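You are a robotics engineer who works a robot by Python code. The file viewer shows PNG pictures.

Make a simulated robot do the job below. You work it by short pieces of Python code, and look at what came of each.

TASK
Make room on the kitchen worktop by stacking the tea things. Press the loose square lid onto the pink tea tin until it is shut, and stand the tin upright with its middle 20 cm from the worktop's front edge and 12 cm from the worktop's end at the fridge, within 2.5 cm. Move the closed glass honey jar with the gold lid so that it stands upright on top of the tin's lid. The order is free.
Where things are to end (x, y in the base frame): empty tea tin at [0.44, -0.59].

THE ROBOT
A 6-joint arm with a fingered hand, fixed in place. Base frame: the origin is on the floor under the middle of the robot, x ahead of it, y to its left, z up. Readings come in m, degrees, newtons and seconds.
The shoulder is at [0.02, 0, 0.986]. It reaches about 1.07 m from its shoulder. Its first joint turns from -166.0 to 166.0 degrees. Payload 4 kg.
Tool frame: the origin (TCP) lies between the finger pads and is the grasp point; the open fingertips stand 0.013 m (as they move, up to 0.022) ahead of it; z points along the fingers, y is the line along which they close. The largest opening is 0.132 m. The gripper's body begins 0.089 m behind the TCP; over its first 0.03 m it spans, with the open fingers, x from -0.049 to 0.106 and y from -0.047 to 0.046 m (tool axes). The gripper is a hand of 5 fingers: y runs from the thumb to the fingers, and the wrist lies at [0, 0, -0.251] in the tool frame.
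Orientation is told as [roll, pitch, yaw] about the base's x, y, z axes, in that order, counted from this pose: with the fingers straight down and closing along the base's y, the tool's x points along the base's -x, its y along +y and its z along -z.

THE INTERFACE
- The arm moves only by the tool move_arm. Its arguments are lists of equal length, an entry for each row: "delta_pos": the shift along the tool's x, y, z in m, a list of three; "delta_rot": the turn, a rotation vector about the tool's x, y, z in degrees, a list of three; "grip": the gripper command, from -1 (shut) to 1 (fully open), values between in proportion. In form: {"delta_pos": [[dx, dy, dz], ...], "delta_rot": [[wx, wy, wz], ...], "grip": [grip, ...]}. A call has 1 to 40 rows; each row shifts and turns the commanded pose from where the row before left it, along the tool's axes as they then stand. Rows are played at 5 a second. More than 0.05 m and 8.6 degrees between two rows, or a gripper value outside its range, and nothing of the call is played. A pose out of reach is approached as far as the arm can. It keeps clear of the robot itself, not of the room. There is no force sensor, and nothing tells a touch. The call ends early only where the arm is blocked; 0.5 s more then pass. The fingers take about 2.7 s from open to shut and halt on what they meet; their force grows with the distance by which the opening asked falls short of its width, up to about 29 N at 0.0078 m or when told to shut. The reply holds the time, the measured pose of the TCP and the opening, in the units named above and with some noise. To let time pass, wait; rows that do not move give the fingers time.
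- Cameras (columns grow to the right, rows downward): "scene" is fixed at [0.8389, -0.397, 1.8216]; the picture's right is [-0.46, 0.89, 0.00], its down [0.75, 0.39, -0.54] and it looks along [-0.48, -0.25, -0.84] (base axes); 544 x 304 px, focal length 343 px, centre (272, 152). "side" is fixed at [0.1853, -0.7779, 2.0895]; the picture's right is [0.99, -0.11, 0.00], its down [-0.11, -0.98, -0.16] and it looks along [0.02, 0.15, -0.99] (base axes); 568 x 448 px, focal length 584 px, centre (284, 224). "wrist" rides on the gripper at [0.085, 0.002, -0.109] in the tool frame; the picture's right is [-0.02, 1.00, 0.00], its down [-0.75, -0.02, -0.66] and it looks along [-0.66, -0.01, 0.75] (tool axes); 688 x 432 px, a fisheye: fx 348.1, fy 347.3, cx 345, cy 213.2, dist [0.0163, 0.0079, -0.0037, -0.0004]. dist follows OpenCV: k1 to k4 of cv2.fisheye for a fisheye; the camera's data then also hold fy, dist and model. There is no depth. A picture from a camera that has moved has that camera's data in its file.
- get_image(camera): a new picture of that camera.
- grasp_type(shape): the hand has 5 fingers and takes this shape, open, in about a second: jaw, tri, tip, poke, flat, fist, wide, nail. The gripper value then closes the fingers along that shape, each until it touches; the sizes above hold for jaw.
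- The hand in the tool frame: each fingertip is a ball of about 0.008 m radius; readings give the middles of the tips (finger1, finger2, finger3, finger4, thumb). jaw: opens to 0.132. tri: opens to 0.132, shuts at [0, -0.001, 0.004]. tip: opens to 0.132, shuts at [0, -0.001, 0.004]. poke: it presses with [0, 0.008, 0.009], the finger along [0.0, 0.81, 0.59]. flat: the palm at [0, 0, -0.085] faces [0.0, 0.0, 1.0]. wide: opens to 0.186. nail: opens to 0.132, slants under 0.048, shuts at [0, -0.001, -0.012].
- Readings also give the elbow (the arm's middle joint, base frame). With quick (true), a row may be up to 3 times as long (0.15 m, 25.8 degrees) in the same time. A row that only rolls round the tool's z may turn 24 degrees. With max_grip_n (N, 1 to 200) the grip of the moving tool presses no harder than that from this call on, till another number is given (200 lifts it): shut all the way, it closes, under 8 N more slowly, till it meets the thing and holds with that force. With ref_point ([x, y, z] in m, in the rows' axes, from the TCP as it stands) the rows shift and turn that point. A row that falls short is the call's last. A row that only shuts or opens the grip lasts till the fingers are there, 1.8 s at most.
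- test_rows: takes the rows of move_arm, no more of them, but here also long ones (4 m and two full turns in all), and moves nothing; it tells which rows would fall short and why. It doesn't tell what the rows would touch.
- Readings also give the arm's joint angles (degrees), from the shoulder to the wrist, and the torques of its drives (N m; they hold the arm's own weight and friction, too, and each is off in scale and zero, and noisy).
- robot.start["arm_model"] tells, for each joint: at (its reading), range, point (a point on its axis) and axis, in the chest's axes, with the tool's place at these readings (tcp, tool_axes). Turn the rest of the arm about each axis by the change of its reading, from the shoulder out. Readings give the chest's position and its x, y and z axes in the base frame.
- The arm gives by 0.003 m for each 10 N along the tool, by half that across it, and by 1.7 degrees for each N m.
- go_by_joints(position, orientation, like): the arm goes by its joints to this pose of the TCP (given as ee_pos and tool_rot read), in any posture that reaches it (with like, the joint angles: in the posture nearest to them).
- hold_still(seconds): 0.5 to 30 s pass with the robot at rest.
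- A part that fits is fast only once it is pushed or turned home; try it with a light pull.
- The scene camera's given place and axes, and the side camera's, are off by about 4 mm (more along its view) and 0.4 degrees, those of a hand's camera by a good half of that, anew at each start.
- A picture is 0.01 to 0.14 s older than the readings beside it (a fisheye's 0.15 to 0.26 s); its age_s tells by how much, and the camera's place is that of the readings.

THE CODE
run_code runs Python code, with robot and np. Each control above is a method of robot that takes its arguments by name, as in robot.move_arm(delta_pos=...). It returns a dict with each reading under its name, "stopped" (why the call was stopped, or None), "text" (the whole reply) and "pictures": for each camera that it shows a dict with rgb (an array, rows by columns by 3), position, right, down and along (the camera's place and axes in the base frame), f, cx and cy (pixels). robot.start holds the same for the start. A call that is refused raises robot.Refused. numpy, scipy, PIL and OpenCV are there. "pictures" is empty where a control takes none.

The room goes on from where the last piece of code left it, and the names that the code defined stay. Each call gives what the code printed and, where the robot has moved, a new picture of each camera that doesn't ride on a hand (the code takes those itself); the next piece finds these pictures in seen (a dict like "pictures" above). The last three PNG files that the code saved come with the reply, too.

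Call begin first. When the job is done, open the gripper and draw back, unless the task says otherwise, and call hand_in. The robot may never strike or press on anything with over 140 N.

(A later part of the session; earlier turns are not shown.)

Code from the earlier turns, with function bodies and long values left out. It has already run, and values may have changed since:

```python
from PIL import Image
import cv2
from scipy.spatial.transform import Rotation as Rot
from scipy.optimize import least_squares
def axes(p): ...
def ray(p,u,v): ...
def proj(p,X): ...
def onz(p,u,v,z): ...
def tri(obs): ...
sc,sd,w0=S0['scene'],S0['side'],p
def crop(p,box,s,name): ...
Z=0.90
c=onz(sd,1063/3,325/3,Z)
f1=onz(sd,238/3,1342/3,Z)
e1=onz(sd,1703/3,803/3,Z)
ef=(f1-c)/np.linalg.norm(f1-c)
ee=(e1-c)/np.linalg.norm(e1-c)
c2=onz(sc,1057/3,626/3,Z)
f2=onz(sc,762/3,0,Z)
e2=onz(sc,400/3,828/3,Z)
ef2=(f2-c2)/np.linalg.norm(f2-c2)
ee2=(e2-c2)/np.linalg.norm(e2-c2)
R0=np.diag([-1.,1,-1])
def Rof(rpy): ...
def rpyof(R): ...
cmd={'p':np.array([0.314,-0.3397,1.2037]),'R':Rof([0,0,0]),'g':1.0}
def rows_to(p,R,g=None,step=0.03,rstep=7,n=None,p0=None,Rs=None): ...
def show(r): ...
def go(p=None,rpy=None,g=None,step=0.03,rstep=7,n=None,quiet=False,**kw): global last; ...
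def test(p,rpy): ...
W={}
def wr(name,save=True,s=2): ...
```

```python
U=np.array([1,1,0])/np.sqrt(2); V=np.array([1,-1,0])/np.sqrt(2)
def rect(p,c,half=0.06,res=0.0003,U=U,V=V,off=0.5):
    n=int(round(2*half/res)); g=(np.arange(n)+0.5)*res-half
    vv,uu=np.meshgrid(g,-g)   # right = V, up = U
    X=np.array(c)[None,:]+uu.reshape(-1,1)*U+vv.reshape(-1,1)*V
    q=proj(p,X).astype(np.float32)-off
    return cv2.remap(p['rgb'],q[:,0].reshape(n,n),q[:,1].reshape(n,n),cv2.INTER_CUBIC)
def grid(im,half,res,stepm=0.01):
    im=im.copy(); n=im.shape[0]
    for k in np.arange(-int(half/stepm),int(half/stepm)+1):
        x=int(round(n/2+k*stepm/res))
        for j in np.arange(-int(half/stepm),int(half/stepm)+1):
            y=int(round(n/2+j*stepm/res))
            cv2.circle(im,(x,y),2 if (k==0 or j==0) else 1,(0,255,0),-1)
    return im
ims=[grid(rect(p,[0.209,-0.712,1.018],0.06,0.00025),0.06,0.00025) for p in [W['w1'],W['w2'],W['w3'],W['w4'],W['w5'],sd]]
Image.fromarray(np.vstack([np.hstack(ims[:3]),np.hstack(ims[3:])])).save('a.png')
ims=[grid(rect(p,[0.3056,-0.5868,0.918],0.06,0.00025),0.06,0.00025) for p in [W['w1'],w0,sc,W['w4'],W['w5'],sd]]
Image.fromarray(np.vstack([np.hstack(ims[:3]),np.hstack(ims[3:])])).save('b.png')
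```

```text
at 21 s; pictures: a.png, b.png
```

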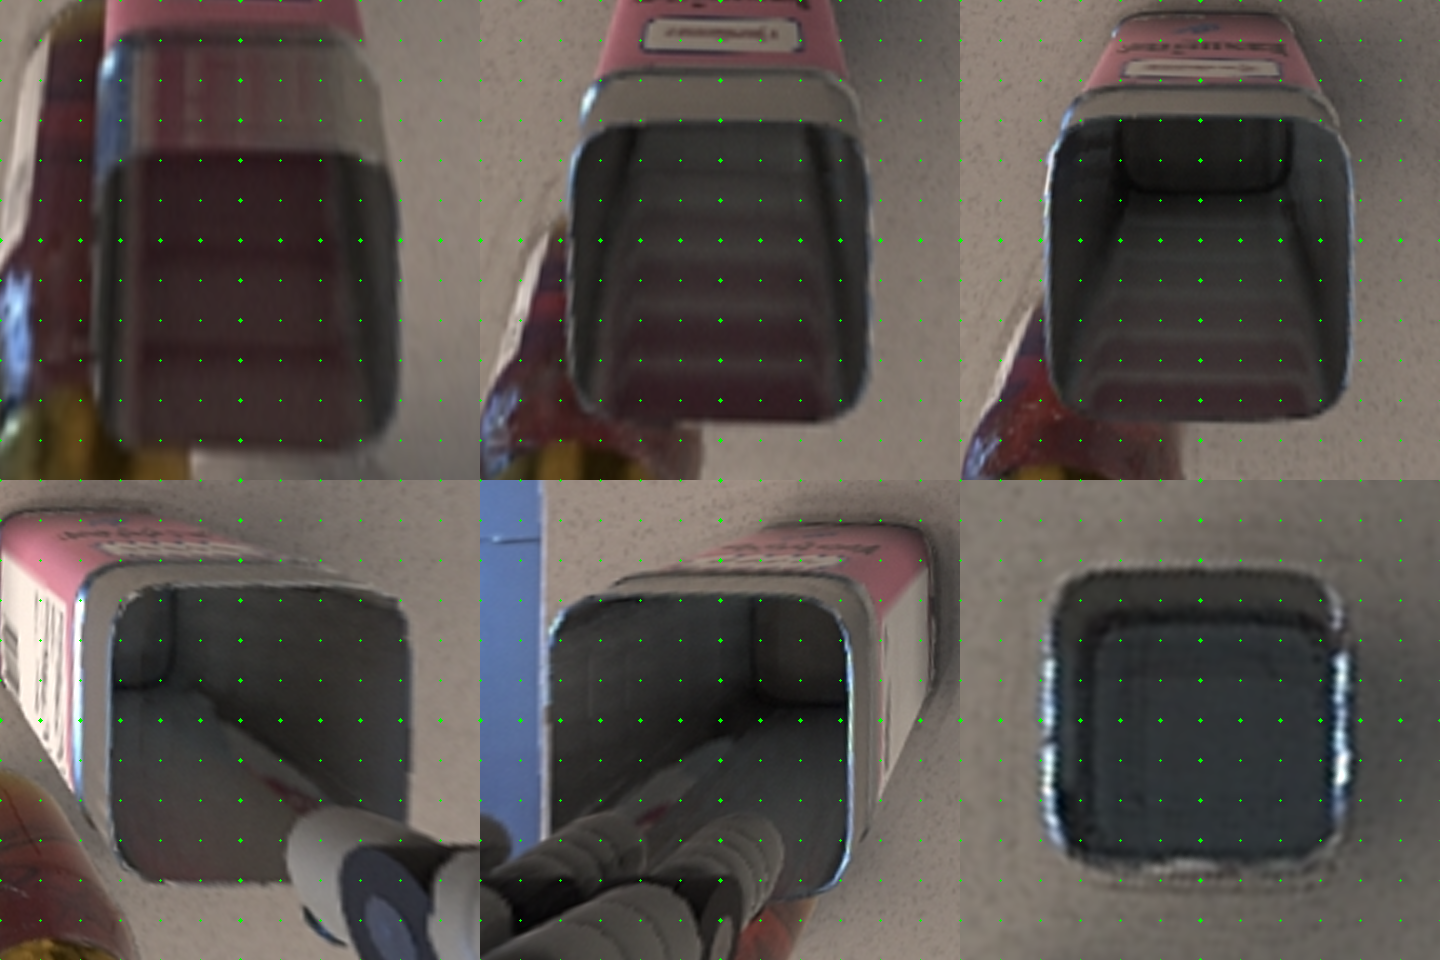

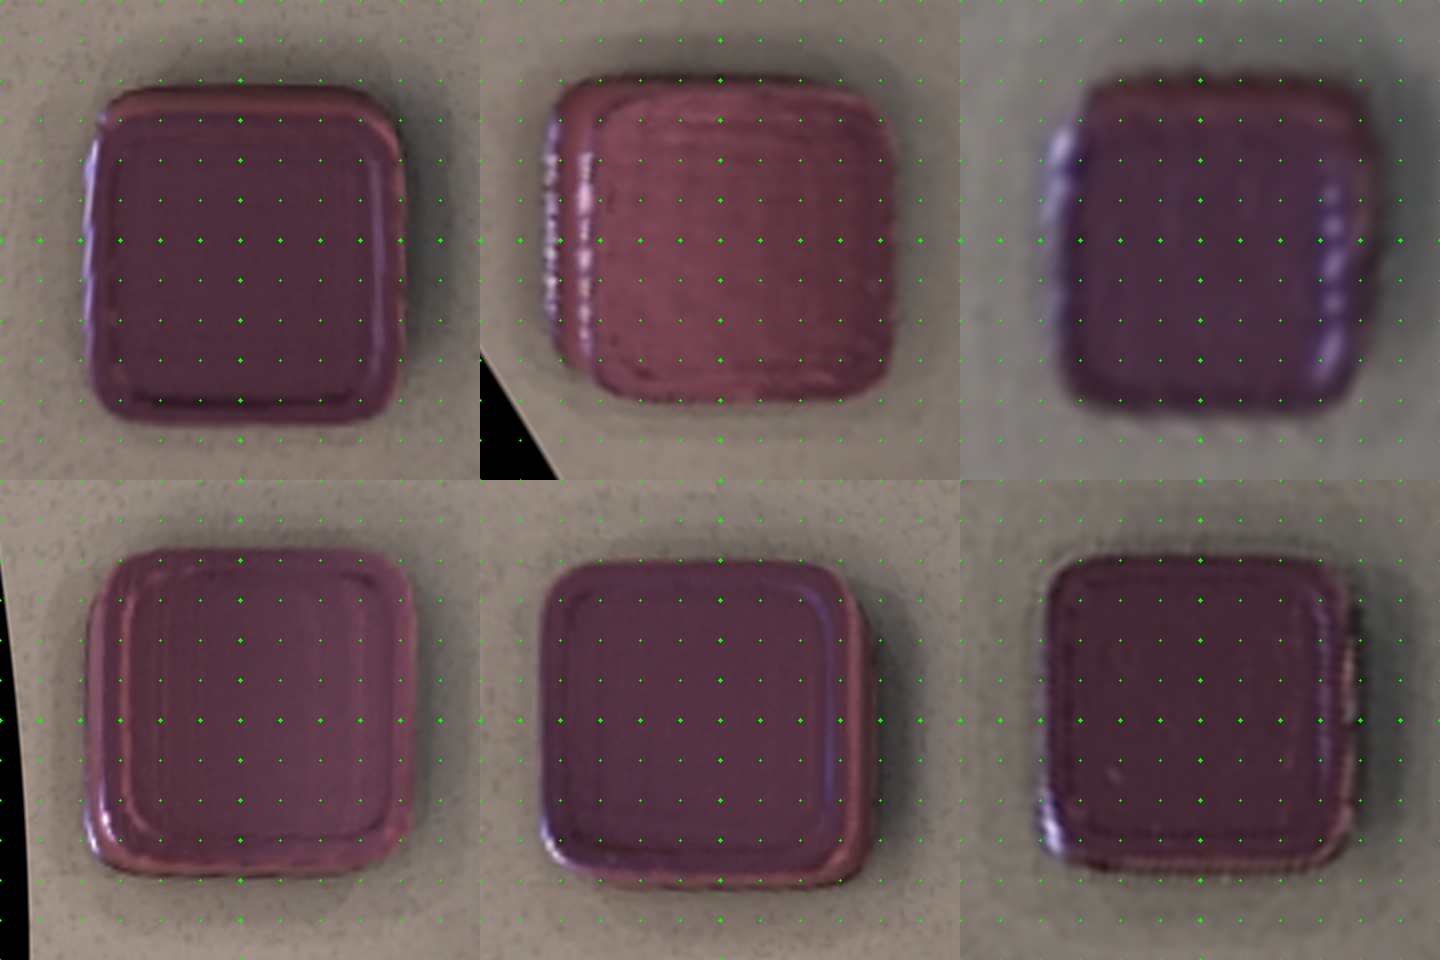

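```python
import itertools
# hand mask (open jaw) in wrist image, 2x coords
def handmask():
    m=np.zeros((864,1376),np.uint8)
    cv2.fillPoly(m,[np.array([(285,335),(405,335),(420,520),(530,760),(880,760),(945,640),(945,450),(1000,280),(1020,185),(1130,185),(1250,370),(1240,864),(240,864),(250,520)])],1)
    return cv2.resize(m,(688,432),interpolation=cv2.INTER_NEAREST)>0
HM=handmask()
def hp(im):
    g=cv2.cvtColor(im,cv2.COLOR_RGB2GRAY).astype(np.float32)
    return cv2.GaussianBlur(g,(0,0),1.0)-cv2.GaussianBlur(g,(0,0),4)
def match(pa,pb,z=0.90,res=0.0006,srch=0.018,ps=0.018,centers=None):
    out=[]
    for X in centers:
        X=np.array([X[0],X[1],z])
        qa=proj(pa,X)[0];qb=proj(pb,X)[0]
        if not all(25<q[0]<663 and 22<q[1]<410 and not HM[int(q[1]),int(q[0])] for q in (qa,qb)): continue
        if max(np.linalg.norm(X-pa['position']),np.linalg.norm(X-pb['position']))>0.42: continue
        a=rect(pa,X,ps,res,off=0); b=rect(pb,X,ps+srch,res,off=0)
        ha=hp(a)
        if np.abs(ha).max()>16 or a.reshape(-1,3).std(0).max()>14 or not(a[...,0].mean()>a[...,2].mean()+3 and a[...,1].mean()>0.85*a[...,0].mean()): continue
        cc=cv2.matchTemplate(np.clip(hp(b),-6,6),np.clip(ha,-6,6),cv2.TM_CCOEFF_NORMED)
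        _,mx,_,(x,y)=cv2.minMaxLoc(cc)
        if mx<0.4 or x in(0,cc.shape[1]-1) or y in (0,cc.shape[0]-1): continue
        dx=0.5*(cc[y,x-1]-cc[y,x+1])/(cc[y,x-1]-2*mx+cc[y,x+1]); dy=0.5*(cc[y-1,x]-cc[y+1,x])/(cc[y-1,x]-2*mx+cc[y+1,x])
        o=(cc.shape[0]-1)/2
        d=(x+dx-o)*res*V-(y+dy-o)*res*U
        out.append((qa,proj(pb,X+d)[0],mx,d))
    return out
corner=np.array([0.383,-0.365,0.9])
centers=[corner-U*a+V*b for a in np.arange(0.02,0.7,0.03) for b in np.arange(0.025,0.42,0.03)]
M={}
for a,b in itertools.combinations(['w1','w2','w3','w4','w5'],2):
    m=match(W[a],W[b],centers=centers); M[a,b]=m
    if m:
        d=np.array([x[3] for x in m]); print(a,b,len(m),np.mean([x[2] for x in m]).round(2),np.median(d@U*1000).round(1),np.median(d@V*1000).round(1),(d*1000).std(0))
```

```text
w1 w2 23 0.65 5.3 -1.5 [0.2937 0.3673 0.    ]
w1 w3 5 0.56 7.4 -2.0 [0.2316 0.098  0.    ]
w1 w4 30 0.62 9.8 2.7 [0.2108 0.2214 0.    ]
w1 w5 20 0.69 7.5 -5.9 [0.0866 0.1673 0.    ]
w2 w3 32 0.64 1.8 0.3 [2.194  4.4797 0.    ]
w2 w4 20 0.64 4.7 4.5 [0.0937 0.1765 0.    ]
w2 w5 10 0.77 2.3 -4.6 [0.2178 0.192  0.    ]
w3 w4 7 0.54 2.5 4.1 [0.4659 0.1624 0.    ]
w3 w5 6 0.64 -0.8 -3.6 [0.2196 0.4056 0.    ]
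w4 w5 18 0.77 -2.6 -9.2 [0.2797 0.4715 0.    ]
at 21 s; pictures: none, as the robot has not moved
```

```python
for k in ['w3','w4','w5']:
    p=W[k]; R=Rof(p['rot']); print(k,R.T@(p['position']-p['ee']),(axes(p)@R)[2], 'cmd',p['cmd']['R'].T@(p['position']-p['cmd']['p']),(axes(p)@p['cmd']['R'])[2])
for k in ['w1','w2']:
    p=W[k]; print(k,'cmd',p['cmd']['R'].T@(p['position']-p['cmd']['p']),(axes(p)@p['cmd']['R'])[2])
def corr(p,he,dv=None):
    q=dict(p); A=axes(p); u,s,vt=np.linalg.svd(A); A=u@vt
    q['position']=p['position']+A.T@he[:3]
    A=Rot.from_rotvec(he[3:6]).as_matrix()@A
    if dv is not None:
        q['position']=q['position']+dv[:3]; A=A@Rot.from_rotvec(dv[3:6]).as_matrix()
    q['right'],q['down'],q['along']=A
    return q
def rays(p,uv):
    x=(uv[:,0]-p['cx'])/p['f']; y=(uv[:,1]-p['cy'])/p['fy']; td=np.hypot(x,y); k=p['dist']; t=td
    for _ in range(12): t=td/(1+k[0]*t**2+k[1]*t**4+k[2]*t**6+k[3]*t**8)
    return np.stack([np.sin(t)*x/td,np.sin(t)*y/td,np.cos(t)],1)@axes(p)
def onzs(p,uv,z):
    d=rays(p,uv); return p['position']+d*((z-p['position'][2])/d[:,2])[:,None]
def bundle(names,M,sp=0.0007,sr=0.1):
    MM={k:(np.array([x[0] for x in m]),np.array([x[1] for x in m])) for k,m in M.items() if len(m) and k[0] in names and k[1] in names}
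    def f(x):
        he=x[:6];z=x[6];P={n:corr(W[n],he,x[7+6*i:13+6*i]) for i,n in enumerate(names)}
        r=[((onzs(P[a],qa,z)-onzs(P[b],qb,z))[:,:2]/0.0002).ravel() for (a,b),(qa,qb) in MM.items()]
        r=np.concatenate(r); r=np.sign(r)*np.sqrt(np.log1p(r**2/4)*4)
        dv=x[7:].reshape(-1,6)
        return np.concatenate([r,he[:3]/0.003,he[3:]/np.radians(0.3),(dv[:,:3]/sp).ravel(),(dv[:,3:]/np.radians(sr)).ravel()])
    x0=np.zeros(7+6*len(names));x0[6]=0.905
    s=least_squares(f,x0,x_scale=0.001)
    cov=np.linalg.inv(s.jac.T@s.jac); sd_=np.sqrt(np.diag(cov))
    x=s.x
    print('he mm',x[:3]*1000,'+-',sd_[:3]*1000,'deg',np.degrees(x[3:6]),'+-',np.degrees(sd_[3:6]),'z',x[6],'+-',sd_[6],'medres',np.median(np.abs(s.fun))*0.2)
    for i,n in enumerate(names): print(n,x[7+6*i:10+6*i]*1000,np.degrees(x[10+6*i:13+6*i]))
    return x[:6],x[6],{n:corr(W[n],x[:6],x[7+6*i:13+6*i]) for i,n in enumerate(names)}
he,ZT,P=bundle(['w1','w2','w3','w4','w5'],M)
```

```text
w3 [ 0.0858  0.0033 -0.1107] [-0.6588 -0.016   0.7521] cmd [ 0.0841  0.0033 -0.1084] [-0.6562 -0.016   0.7544]
w4 [ 0.0846  0.0014 -0.1074] [-0.6595 -0.0127  0.7515] cmd [ 0.0837  0.0016 -0.1081] [-0.6568 -0.0127  0.7538]
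w5 [ 0.0864  0.002  -0.1098] [-0.659 -0.013  0.752] cmd [ 0.0856  0.0025 -0.109 ] [-0.6577 -0.0144  0.7531]
w1 cmd [ 0.0865  0.0043 -0.1096] [-0.6561 -0.0132  0.7547]
w2 cmd [ 0.0853  0.0034 -0.1084] [-0.6573 -0.0141  0.7535]
he mm [-0.0612 -0.7566 -0.658 ] +- [0.534  2.0316 2.2986] deg [ 0.1554  0.113  -0.0038] +- [0.0495 0.1443 0.1576] z 0.9123486255615029 +- 0.00336934209050979 medres 0.06803668918325674
w1 [-0.6296 -0.2828 -0.2959] [-0.0068  0.0288 -0.0336]
w2 [ 0.3158 -0.1486  0.5977] [ 0.0082  0.0035 -0.045 ]
w3 [ 0.2105  0.0004 -0.3082] [ 0.0877  0.0591 -0.0011]
w4 [-0.1835  0.2853  0.2697] [ 0.1206 -0.0358  0.0103]
w5 [ 0.2868  0.1458 -0.2631] [0.0103 0.0478 0.0782]
at 21 s; pictures: none, as the robot has not moved
```

```python
def Rt(yaw,ty=0,tx=0): return Rof([0,0,yaw])@Rot.from_euler('yx',[ty,tx],degrees=True).as_matrix()
go([0.32,-0.575,1.08],[0,0,-135],quiet=True)
go([0.315,-0.58,1.0]); wr('w6')
go([0.36,-0.535,1.0],Rt(-135,-25)); wr('w7')
go([0.33,-0.56,1.04],Rt(-135,0,20)); wr('w8')
```

```text
t 25.3 pos [0.3139, -0.578, 0.9996] rot [-0.1, 0.1, -135.1] gap 0.1316 stopped None q [63.0, 35.8, 0.0, 73.6, -0.3, 70.7, -17.6] tau [-0.05, -30.23, -0.63, -8.19, -0.13, -0.22, 0.14] err [-1.1  2.  -0.4]
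w6 [[0.3141, -0.5781, 0.9997], [0.3142, -0.5781, 0.9998]] [[-0.1, 0.1, -135.1], [-0.1, 0.1, -135.1]] [ 0.3772 -0.5196  1.1076]
t 27.6 pos [0.3601, -0.5342, 1.001] rot [-0.1, -25.0, -135.3] gap 0.1316 stopped None q [42.1, 36.2, 0.0, 78.5, 49.6, 56.5, -41.0] tau [-0.43, -28.86, -0.71, -7.63, 0.49, -0.59, 0.2] err [0.1 0.8 1. ]
w7 [[0.3601, -0.5343, 1.0008], [0.3601, -0.5344, 1.0008]] [[-0.1, -25.0, -135.3], [-0.1, -25.0, -135.3]] [ 0.4477 -0.449   1.0643]
t 29.7 pos [0.3479, -0.5456, 1.0154] rot [-7.4, -15.4, -134.1] gap 0.1316 stopped None q [45.4, 45.7, 0.0, 55.7, 76.0, 74.1, -74.6] tau [-0.58, -32.28, -0.73, -7.24, 0.27, -0.48, 0.19] err [ 17.9  14.4 -24.6]
w8 [[0.3477, -0.5453, 1.015], [0.3477, -0.5453, 1.015]] [[-7.5, -15.5, -134.1], [-7.5, -15.5, -134.1]] [ 0.4369 -0.4771  1.0968]
at 31 s; pictures: scene, side, w6.png, w7.png, w8.png
```

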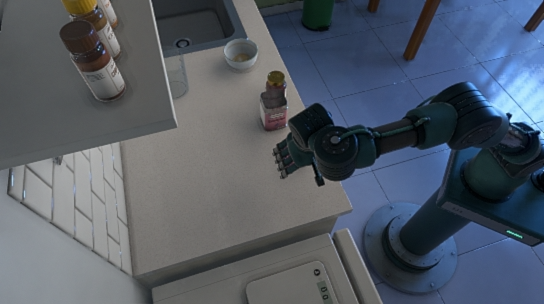

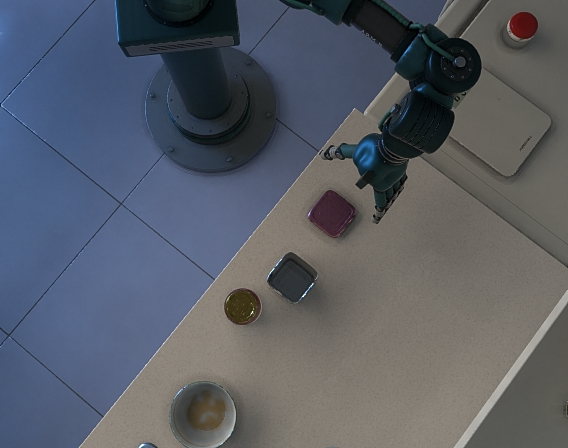

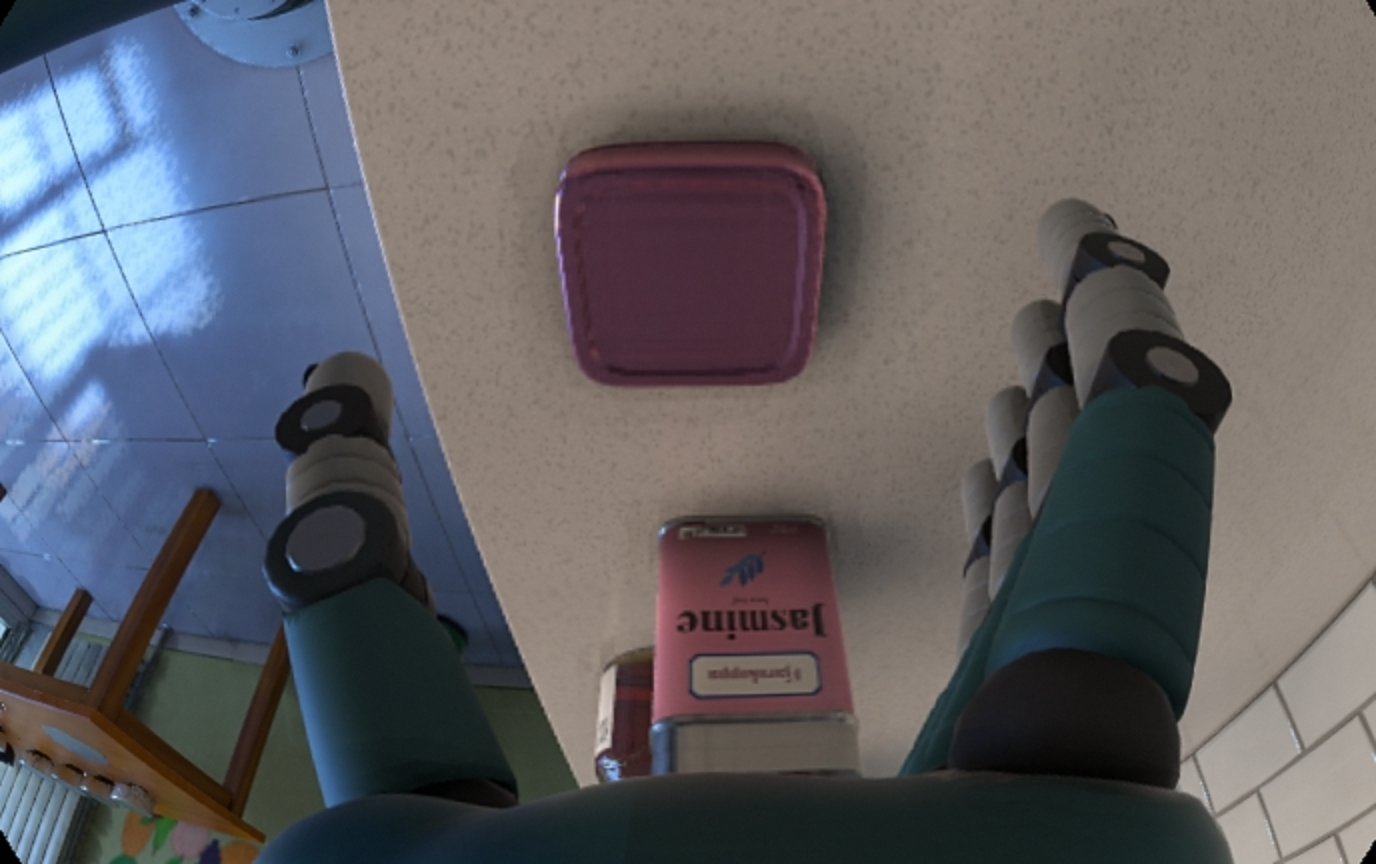

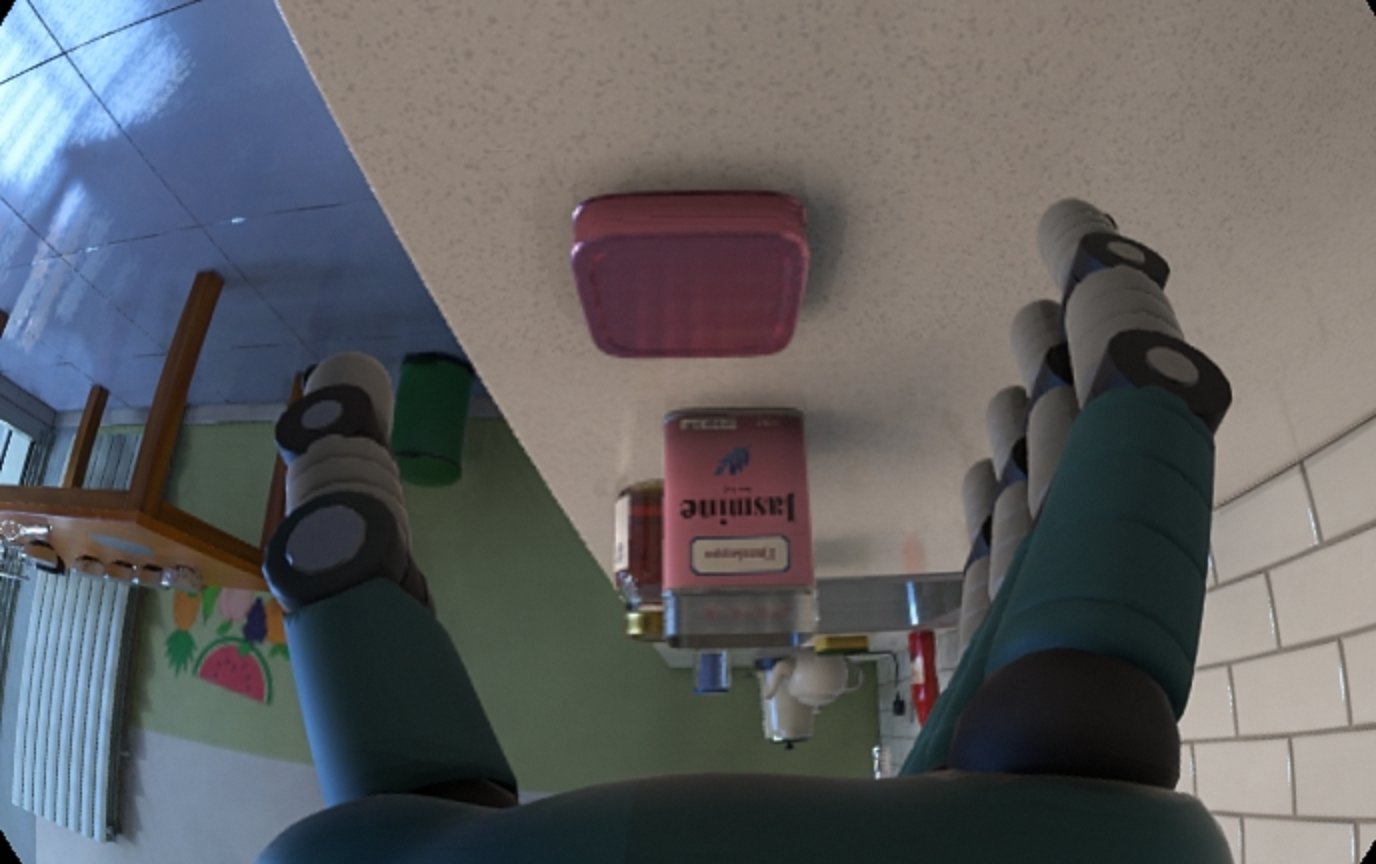

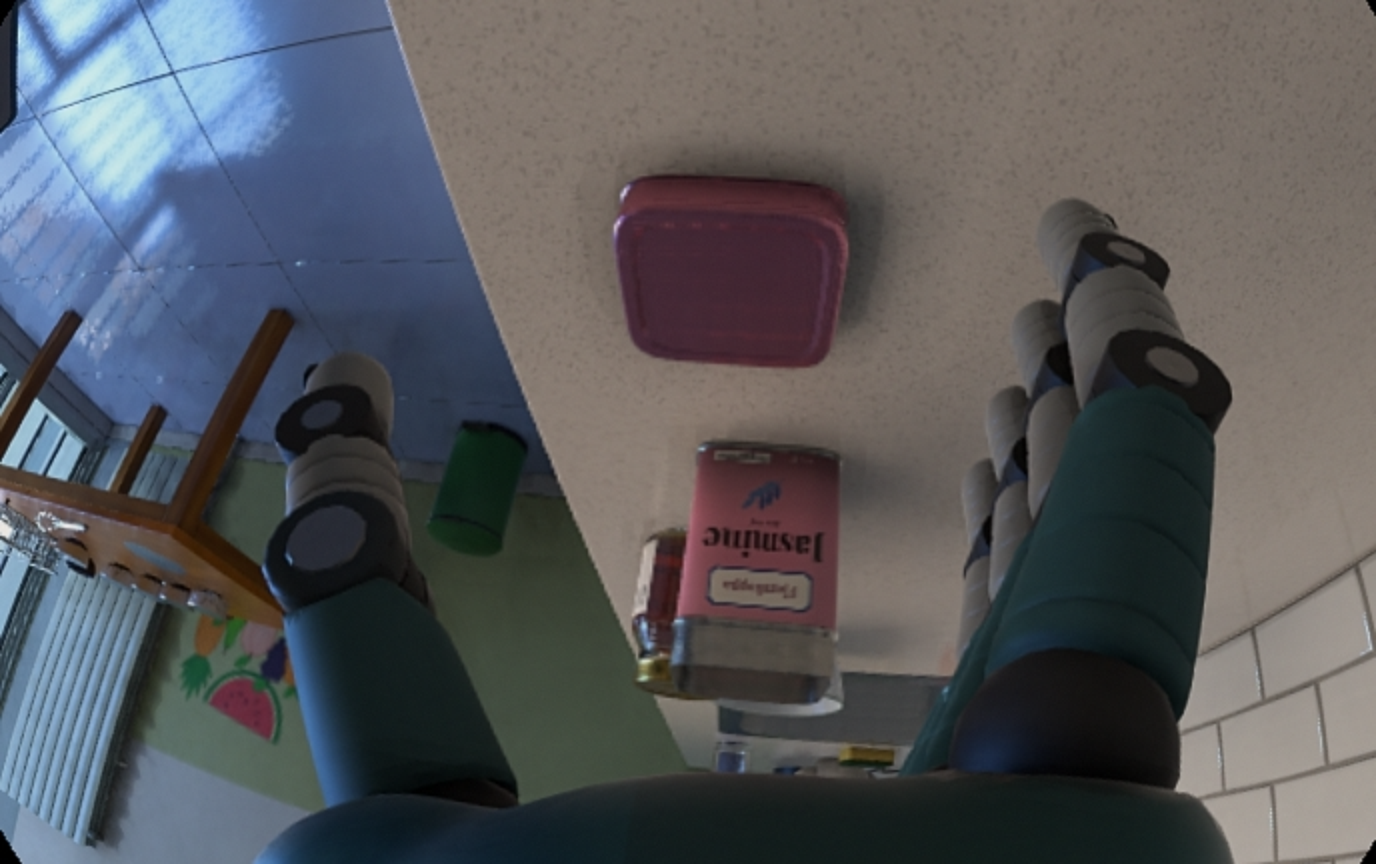

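```python
print(last['text'])
names=['w1','w2','w3','w4','w5','w6','w7','w8']
M={}
for a,b in itertools.combinations(names,2):
    M[a,b]=match(W[a],W[b],z=0.912,srch=0.008,centers=centers)
print({k:len(v) for k,v in M.items()})
he,ZT,P=bundle(names,M,sp=0.0005,sr=0.06)
print(robot.test_rows(delta_pos=[[0,0,0]],delta_rot=[[0,0,0]],grip=[1])['text'])
```

```text
t: 29.7
ee_pos: [0.3479, -0.5456, 1.0154]
tool_rot: [-7.4, -15.4, -134.1]
finger_gap: 0.1316
shape: jaw
fingertips: [[0.0347, 0.0731, 0.0053], [0.0125, 0.074, 0.0046], [-0.0121, 0.0751, 0.0053], [-0.0346, 0.0743, 0.0051], [-0.0003, -0.0757, 0.0032]]
joint angles: [45.4, 45.7, 0.0, 55.7, 76.0, 74.1, -74.6]
joint torques: [-0.58, -32.28, -0.73, -7.24, 0.27, -0.48, 0.19]
elbow: [0.2694, -0.2508, 1.2744]
out of reach, approached as far as the arm can: row 3 (row 3: the arm can't take that pose from this posture; short by 0.011 m and 6.0 degrees)
joints allow a turn about the tool's z of: [250.0, -100.0]
chest position: [0.0003, 0.0008, 0.9856]
chest axes: [[1.0, 0.0, 0.0], [0.0, 1.0, 0.0], [0.0, 0.0, 1.0]]
{('w1', 'w2'): 23, ('w1', 'w3'): 9, ('w1', 'w4'): 25, ('w1', 'w5'): 15, ('w1', 'w6'): 37, ('w1', 'w7'): 43, ('w1', 'w8'): 35, ('w2', 'w3'): 33, ('w2', 'w4'): 19, ('w2', 'w5'): 8, ('w2', 'w6'): 25, ('w2', 'w7'): 10, ('w2', 'w8'): 17, ('w3', 'w4'): 9, ('w3', 'w5'): 7, ('w3', 'w6'): 13, ('w3', 'w7'): 4, ('w3', 'w8'): 7, ('w4', 'w5'): 17, ('w4', 'w6'): 16, ('w4', 'w7'): 13, ('w4', 'w8'): 14, ('w5', 'w6'): 11, ('w5', 'w7'): 11, ('w5', 'w8'): 13, ('w6', 'w7'): 29, ('w6', 'w8'): 32, ('w7', 'w8'): 35}
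he mm [ 0.0329 -2.1468  0.924 ] +- [0.3414 0.8638 1.2062] deg [ 0.1149  0.1078 -0.0241] +- [0.025  0.0697 0.0643] z 0.9104339705086509 +- 0.0010921132059939203 medres 0.07024334791592708
w1 [-0.768  -0.2477 -0.1772] [-0.0312 -0.0021 -0.0171]
w2 [ 0.0783 -0.0142  0.6964] [-0.0152 -0.0106 -0.0423]
w3 [ 0.1309  0.2497 -0.2596] [ 0.0837  0.021  -0.0071]
w4 [-0.2732  0.2225  0.3119] [ 0.1354 -0.0141 -0.0101]
w5 [ 0.2764  0.43   -0.2392] [-0.0325  0.0345  0.0821]
w6 [-0.053   0.0574  0.4187] [-0.021   0.0377 -0.027 ]
w7 [ 0.0116 -0.9948 -0.0539] [-0.0169  0.0559  0.062 ]
w8 [ 0.5977  0.2977 -0.6991] [ 0.0555  0.0753 -0.0686]
every row is in reach
fingertips at the last pose, as now bent (base frame): [[0.422, -0.573, 0.991], [0.406, -0.589, 0.997], [0.39, -0.606, 1.003], [0.375, -0.622, 1.009], [0.296, -0.49, 1.021]]
at 31 s; pictures: scene, side
```

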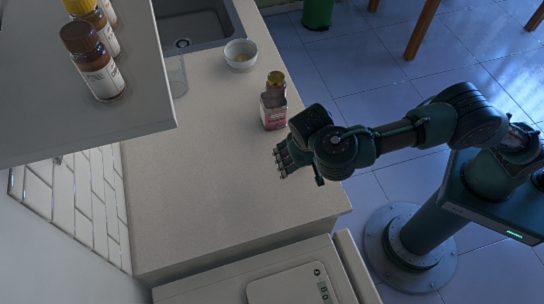

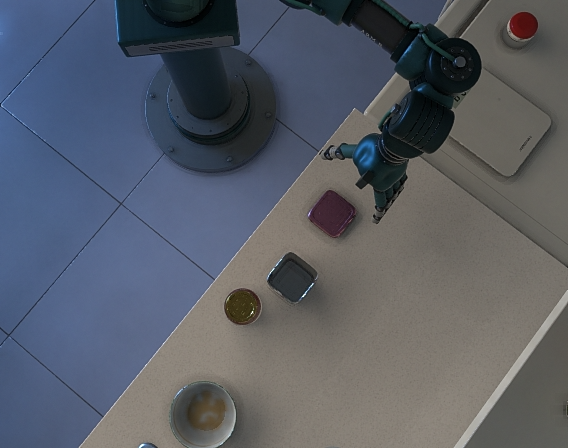

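```python
Rn=Rof(last['tool_rot']); print((Rn@np.array(last['fingertips']).T).T+last['ee_pos'])
cmd.update(p=np.array([0.3477,-0.5453,1.015]),R=Rof([-7.45,-15.45,-134.1]))
def go(p=None,rpy=None,g=None,step=0.03,rstep=7,n=None,quiet=False,**kw):
    global last
    p=cmd['p'].copy() if p is None else np.array(p,float)
    R=cmd['R'] if rpy is None else (Rof(rpy) if np.ndim(rpy)==1 else rpy)
    rows=rows_to(p,R,g,step,rstep,n); N=len(rows['grip'])
    for i in range(0,N,40):
        part={k:v[i:i+40] for k,v in rows.items()}
        t=robot.test_rows(**part)['text']
        if 'every row is in reach' not in t: print(t); raise RuntimeError('reach')
        r=robot.move_arm(**part,**kw)
        last=r
        if r['stopped'] or 'out of reach' in r['text']:
            print('STOPPED',r['text']); cmd.update(p=np.array(r['ee_pos']),R=Rof(r['tool_rot']),g=rows['grip'][0]); raise RuntimeError('stopped')
    cmd.update(p=p,R=R,g=rows['grip'][0])
    if not quiet: show(r)
    return r
go([0.36,-0.535,1.0],Rt(-135,-22),rstep=4)
go([0.315,-0.58,1.0],Rt(-135),rstep=4)
wr('w9',save=False)
ims=[grid(rect(P[k],[0.209,-0.712,1.023],0.06,0.00025,off=0),0.06,0.00025) for k in ['w1','w2','w3','w4','w5','w8']]
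Image.fromarray(np.vstack([np.hstack(ims[:3]),np.hstack(ims[3:])])).save('a.png')
ims=[grid(rect(P[k],[0.3056,-0.5868,0.927],0.06,0.00025,off=0),0.06,0.00025) for k in ['w1','w6','w7','w4','w5','w8']]
Image.fromarray(np.vstack([np.hstack(ims[:3]),np.hstack(ims[3:])])).save('b.png')
```

```text
[[ 0.42   -0.5743  0.992 ]
 [ 0.406  -0.5903  0.9985]
 [ 0.39   -0.6082  1.0042]
 [ 0.3744 -0.6232  1.0105]
 [ 0.2947 -0.492   1.0218]]
t 31.7 pos [0.361, -0.5326, 1.0006] rot [-0.5, -21.9, -134.7] gap 0.1316 stopped None q [43.3, 36.0, 0.0, 77.7, 46.3, 59.0, -40.1] tau [0.19, -29.84, -0.61, -7.66, 0.44, -0.53, 0.21] err [1.  2.4 0.6]
t 33.4 pos [0.3157, -0.5781, 0.9988] rot [-0.3, -0.2, -134.9] gap 0.1316 stopped None q [62.8, 36.0, 0.0, 73.2, 0.4, 71.0, -18.4] tau [0.57, -30.6, -0.74, -8.1, -0.1, -0.22, 0.18] err [ 0.7  1.9 -1.2]
w9 [[0.3156, -0.5782, 0.9989], [0.3157, -0.5782, 0.999]] [[-0.2, -0.1, -135.0], [-0.2, -0.1, -135.0]] [ 0.3779 -0.5201  1.107 ]
at 34 s; pictures: scene, side, a.png, b.png
```

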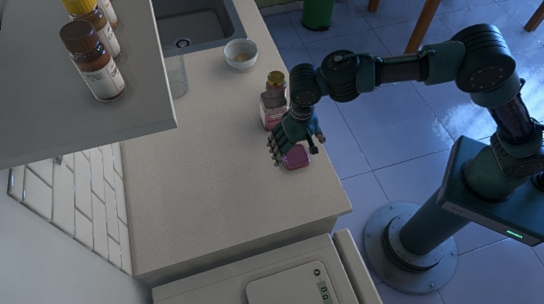

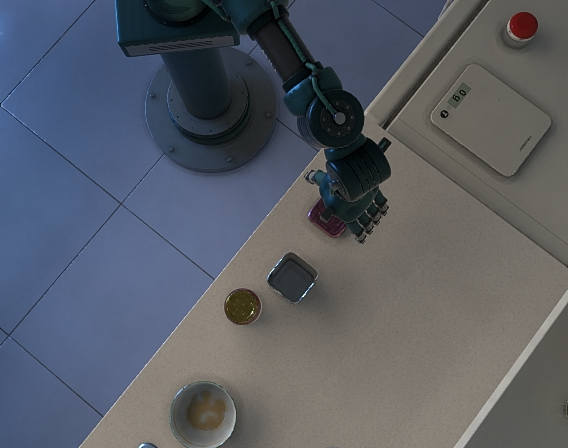

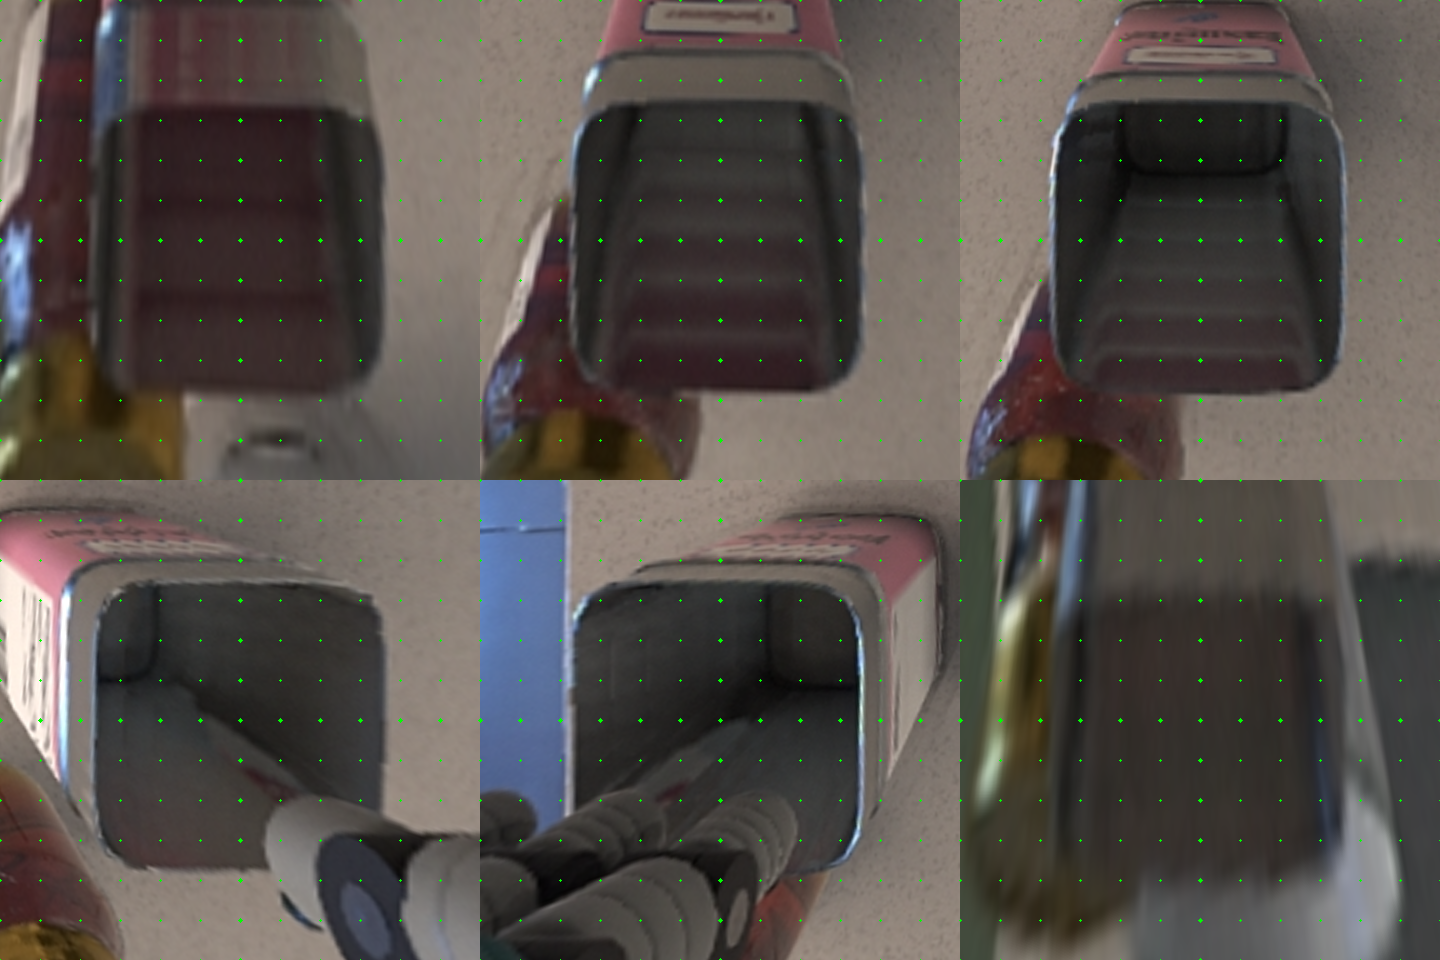

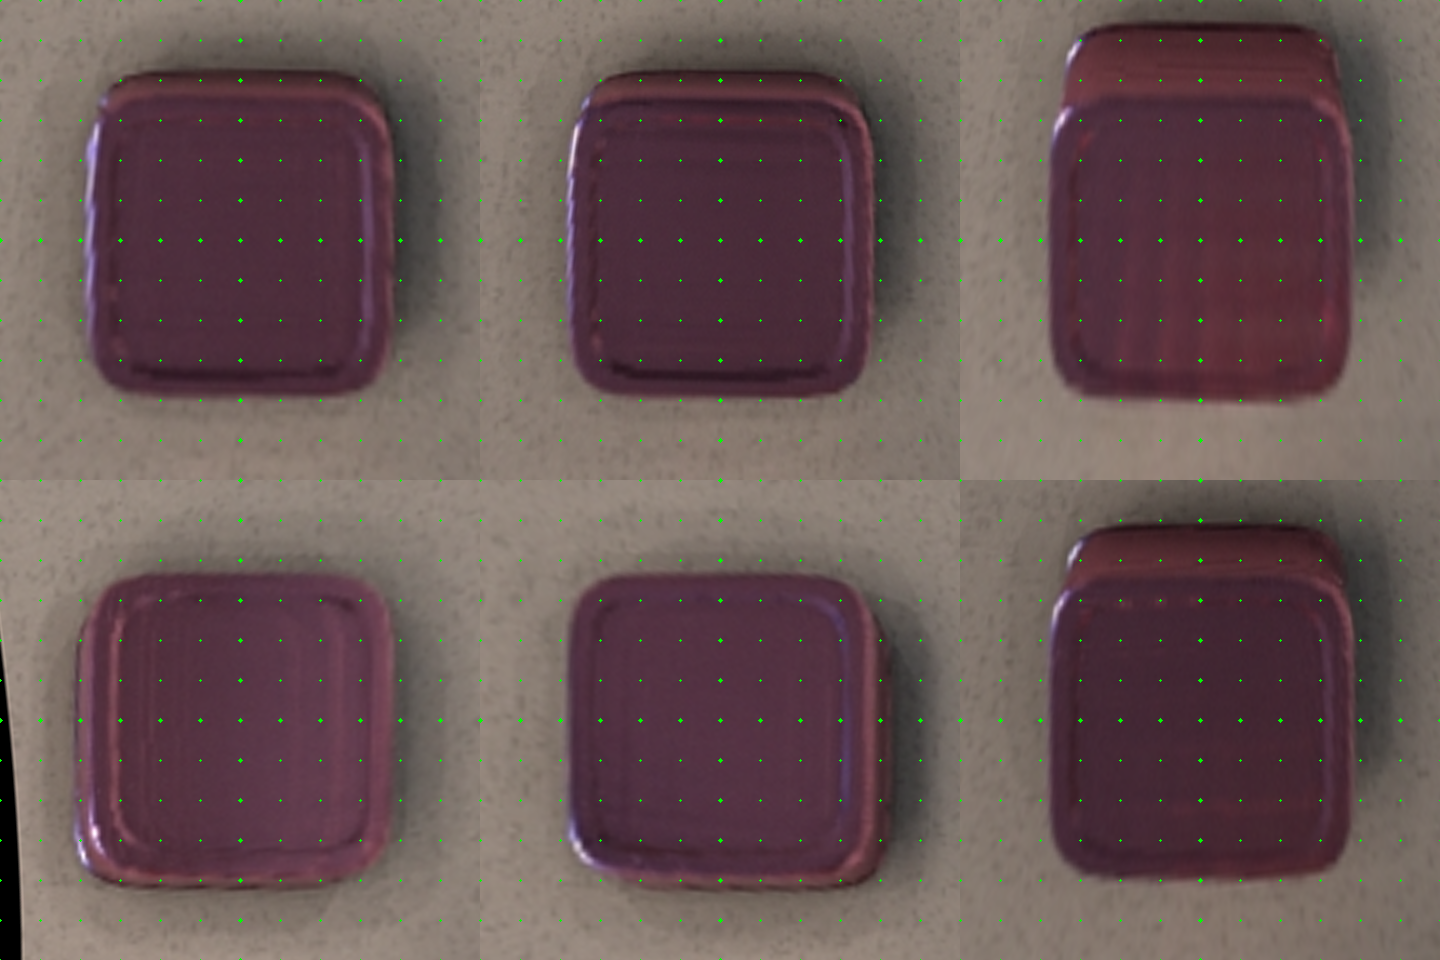

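```python
TIN=np.array([0.2078,-0.7128,1.0232]); LID=np.array([0.3049,-0.5878,0.9273])
Zax=np.array([0,0,1.])
ims=[grid(rect(P[k],TIN*[1,1,0]+[0,0,0.97]+U*0.0368,0.07,0.00025,U=Zax,V=-V,off=0),0.07,0.00025) for k in ['w6','w7','w8']]
Image.fromarray(np.hstack(ims)).save('a.png')
for g in [0.6,0.4,0.25,0.15,0.05,0.45]:
    r=go(g=g,quiet=True); r=robot.hold_still(seconds=0.5); print(g,r['finger_gap'],r['fingertips'])
wr('w10')
```

```text
0.6 0.1056 [[0.0345, 0.0616, 0.0054], [0.0121, 0.0616, 0.006], [-0.0115, 0.0613, 0.0058], [-0.0347, 0.061, 0.0058], [0.0001, -0.0627, 0.0021]]
0.4 0.0915 [[0.0346, 0.0544, 0.006], [0.0122, 0.0545, 0.0057], [-0.0123, 0.0542, 0.0062], [-0.0349, 0.0535, 0.0061], [0.0006, -0.0573, 0.0031]]
0.25 0.0819 [[0.0344, 0.0493, 0.0046], [0.0115, 0.0496, 0.0049], [-0.0126, 0.0487, 0.0043], [-0.0353, 0.0481, 0.0048], [-0.0001, -0.0509, 0.0035]]
0.15 0.0755 [[0.0356, 0.0461, 0.0053], [0.0121, 0.0456, 0.0051], [-0.0119, 0.0456, 0.0052], [-0.035, 0.0462, 0.0047], [0.0004, -0.0486, 0.003]]
0.05 0.0688 [[0.035, 0.0425, 0.005], [0.0118, 0.0425, 0.0049], [-0.0122, 0.0434, 0.0052], [-0.0359, 0.0435, 0.0053], [0.0004, -0.0443, 0.0034]]
0.45 0.0938 [[0.0354, 0.0551, 0.0042], [0.0123, 0.0553, 0.0042], [-0.0119, 0.0557, 0.005], [-0.0346, 0.0548, 0.0051], [0.0, -0.0579, 0.0026]]
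w10 [[0.3157, -0.5782, 0.999], [0.3157, -0.5782, 0.999]] [[-0.2, -0.1, -135.0], [-0.2, -0.1, -135.0]] [ 0.3779 -0.5201  1.107 ]
at 46 s; pictures: scene, side, a.png, w10.png
```

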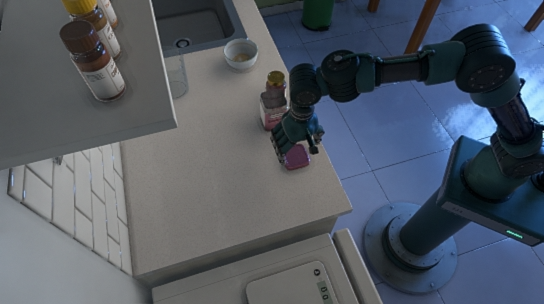

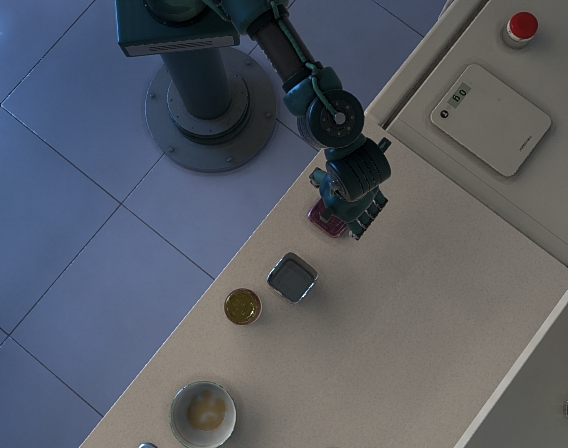

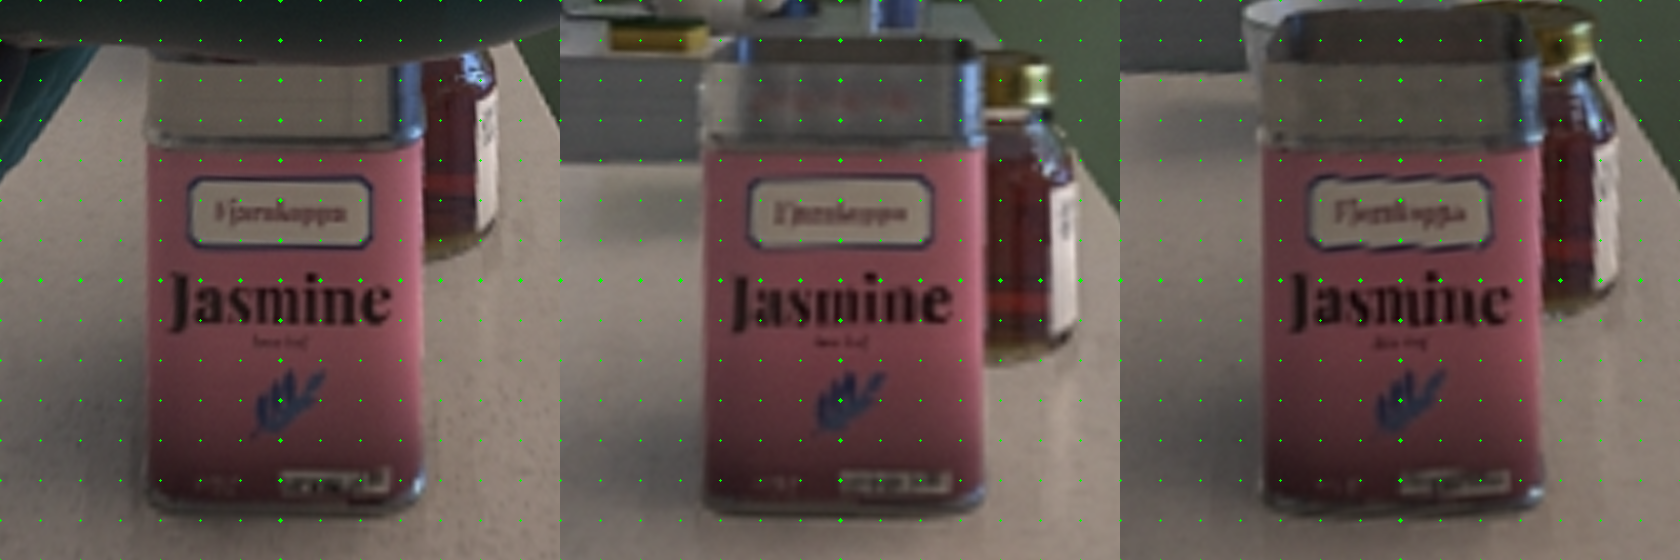

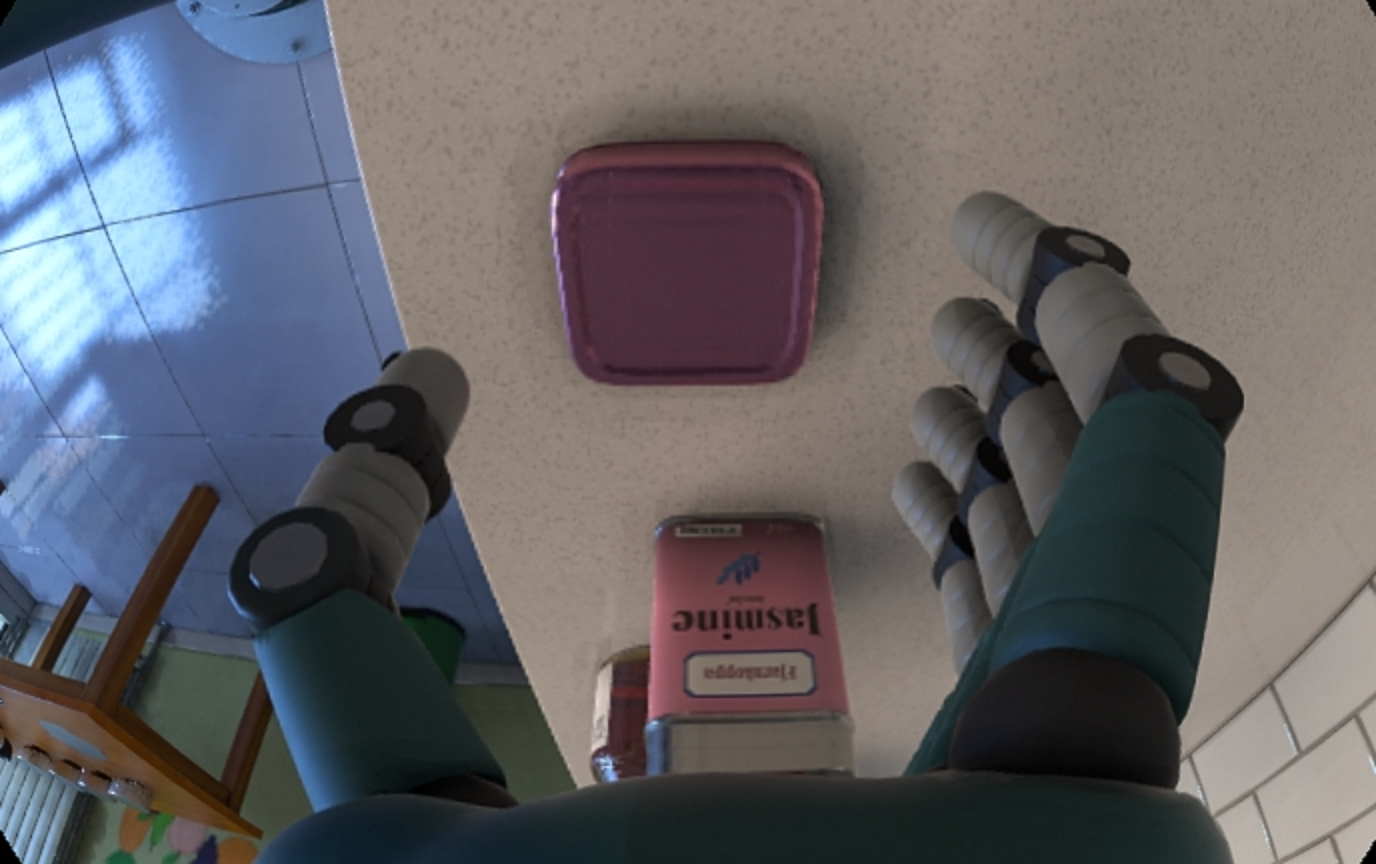

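```python
def rrect(c,a,r,n=200,yaw=0):
    pts=[]
    for k,(sx,sy) in enumerate([(1,1),(-1,1),(-1,-1),(1,-1)]):
        for t in np.linspace(0,90,8)+90*k:
            pts.append((sx*(a-r)+r*np.cos(np.radians(t)),sy*(a-r)+r*np.sin(np.radians(t))))
    pts=np.array(pts+[pts[0]]); s=np.r_[0,np.cumsum(np.linalg.norm(np.diff(pts,axis=0),axis=1))]; si=np.linspace(0,s[-1],n)
    pts=np.stack([np.interp(si,s,pts[:,0]),np.interp(si,s,pts[:,1])],1)
    cy,sy=np.cos(np.radians(yaw)),np.sin(np.radians(yaw))
    Uy=cy*U-sy*V; Vy=sy*U+cy*V
    return np.array(c)+pts[:,:1]*Uy+pts[:,1:]*Vy
def overlay(p,curves,name,box=(0,0,688,432),s=2):
    im=np.array(Image.fromarray(p['rgb']).crop(box).resize(((box[2]-box[0])*s,(box[3]-box[1])*s),Image.BICUBIC))
    off=0.5 if p.get('model')=='fisheye' else 0
    for X,col in curves:
        q=(proj(p,X)+off-np.array(box[:2]))*s-0.5
        for u,v in q: cv2.circle(im,(int(round(u)),int(round(v))),1,col,-1)
    if name: Image.fromarray(im).save(name)
    return im
go([LID[0],LID[1],0.95],step=0.015); p=corr(wr('w11',save=False),he)
tips=(cmd['R']@np.array(last['fingertips']).T).T+W['w11']['ee']
overlay(p,[(rrect(LID,0.0378,0.012,100),(0,255,0)),(tips,(255,255,0))],'a.png')
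Image.fromarray(grid(rect(p,LID,0.06,0.00015,off=0),0.06,0.00015)).save('b.png')
```

```text
t 46.9 pos [0.3052, -0.5849, 0.9485] rot [-0.2, -0.1, -135.0] gap 0.0938 stopped None q [64.0, 38.1, 0.0, 77.6, 0.2, 64.5, -19.3] tau [-0.42, -31.25, -0.64, -7.81, -0.05, -0.2, 0.13] err [ 0.3  2.9 -1.5]
w11 [[0.3051, -0.5847, 0.9487], [0.3051, -0.5847, 0.9488]] [[-0.2, -0.1, -135.0], [-0.2, -0.1, -135.0]] [ 0.367  -0.5273  1.0582]
at 48 s; pictures: scene, side, a.png, b.png
```

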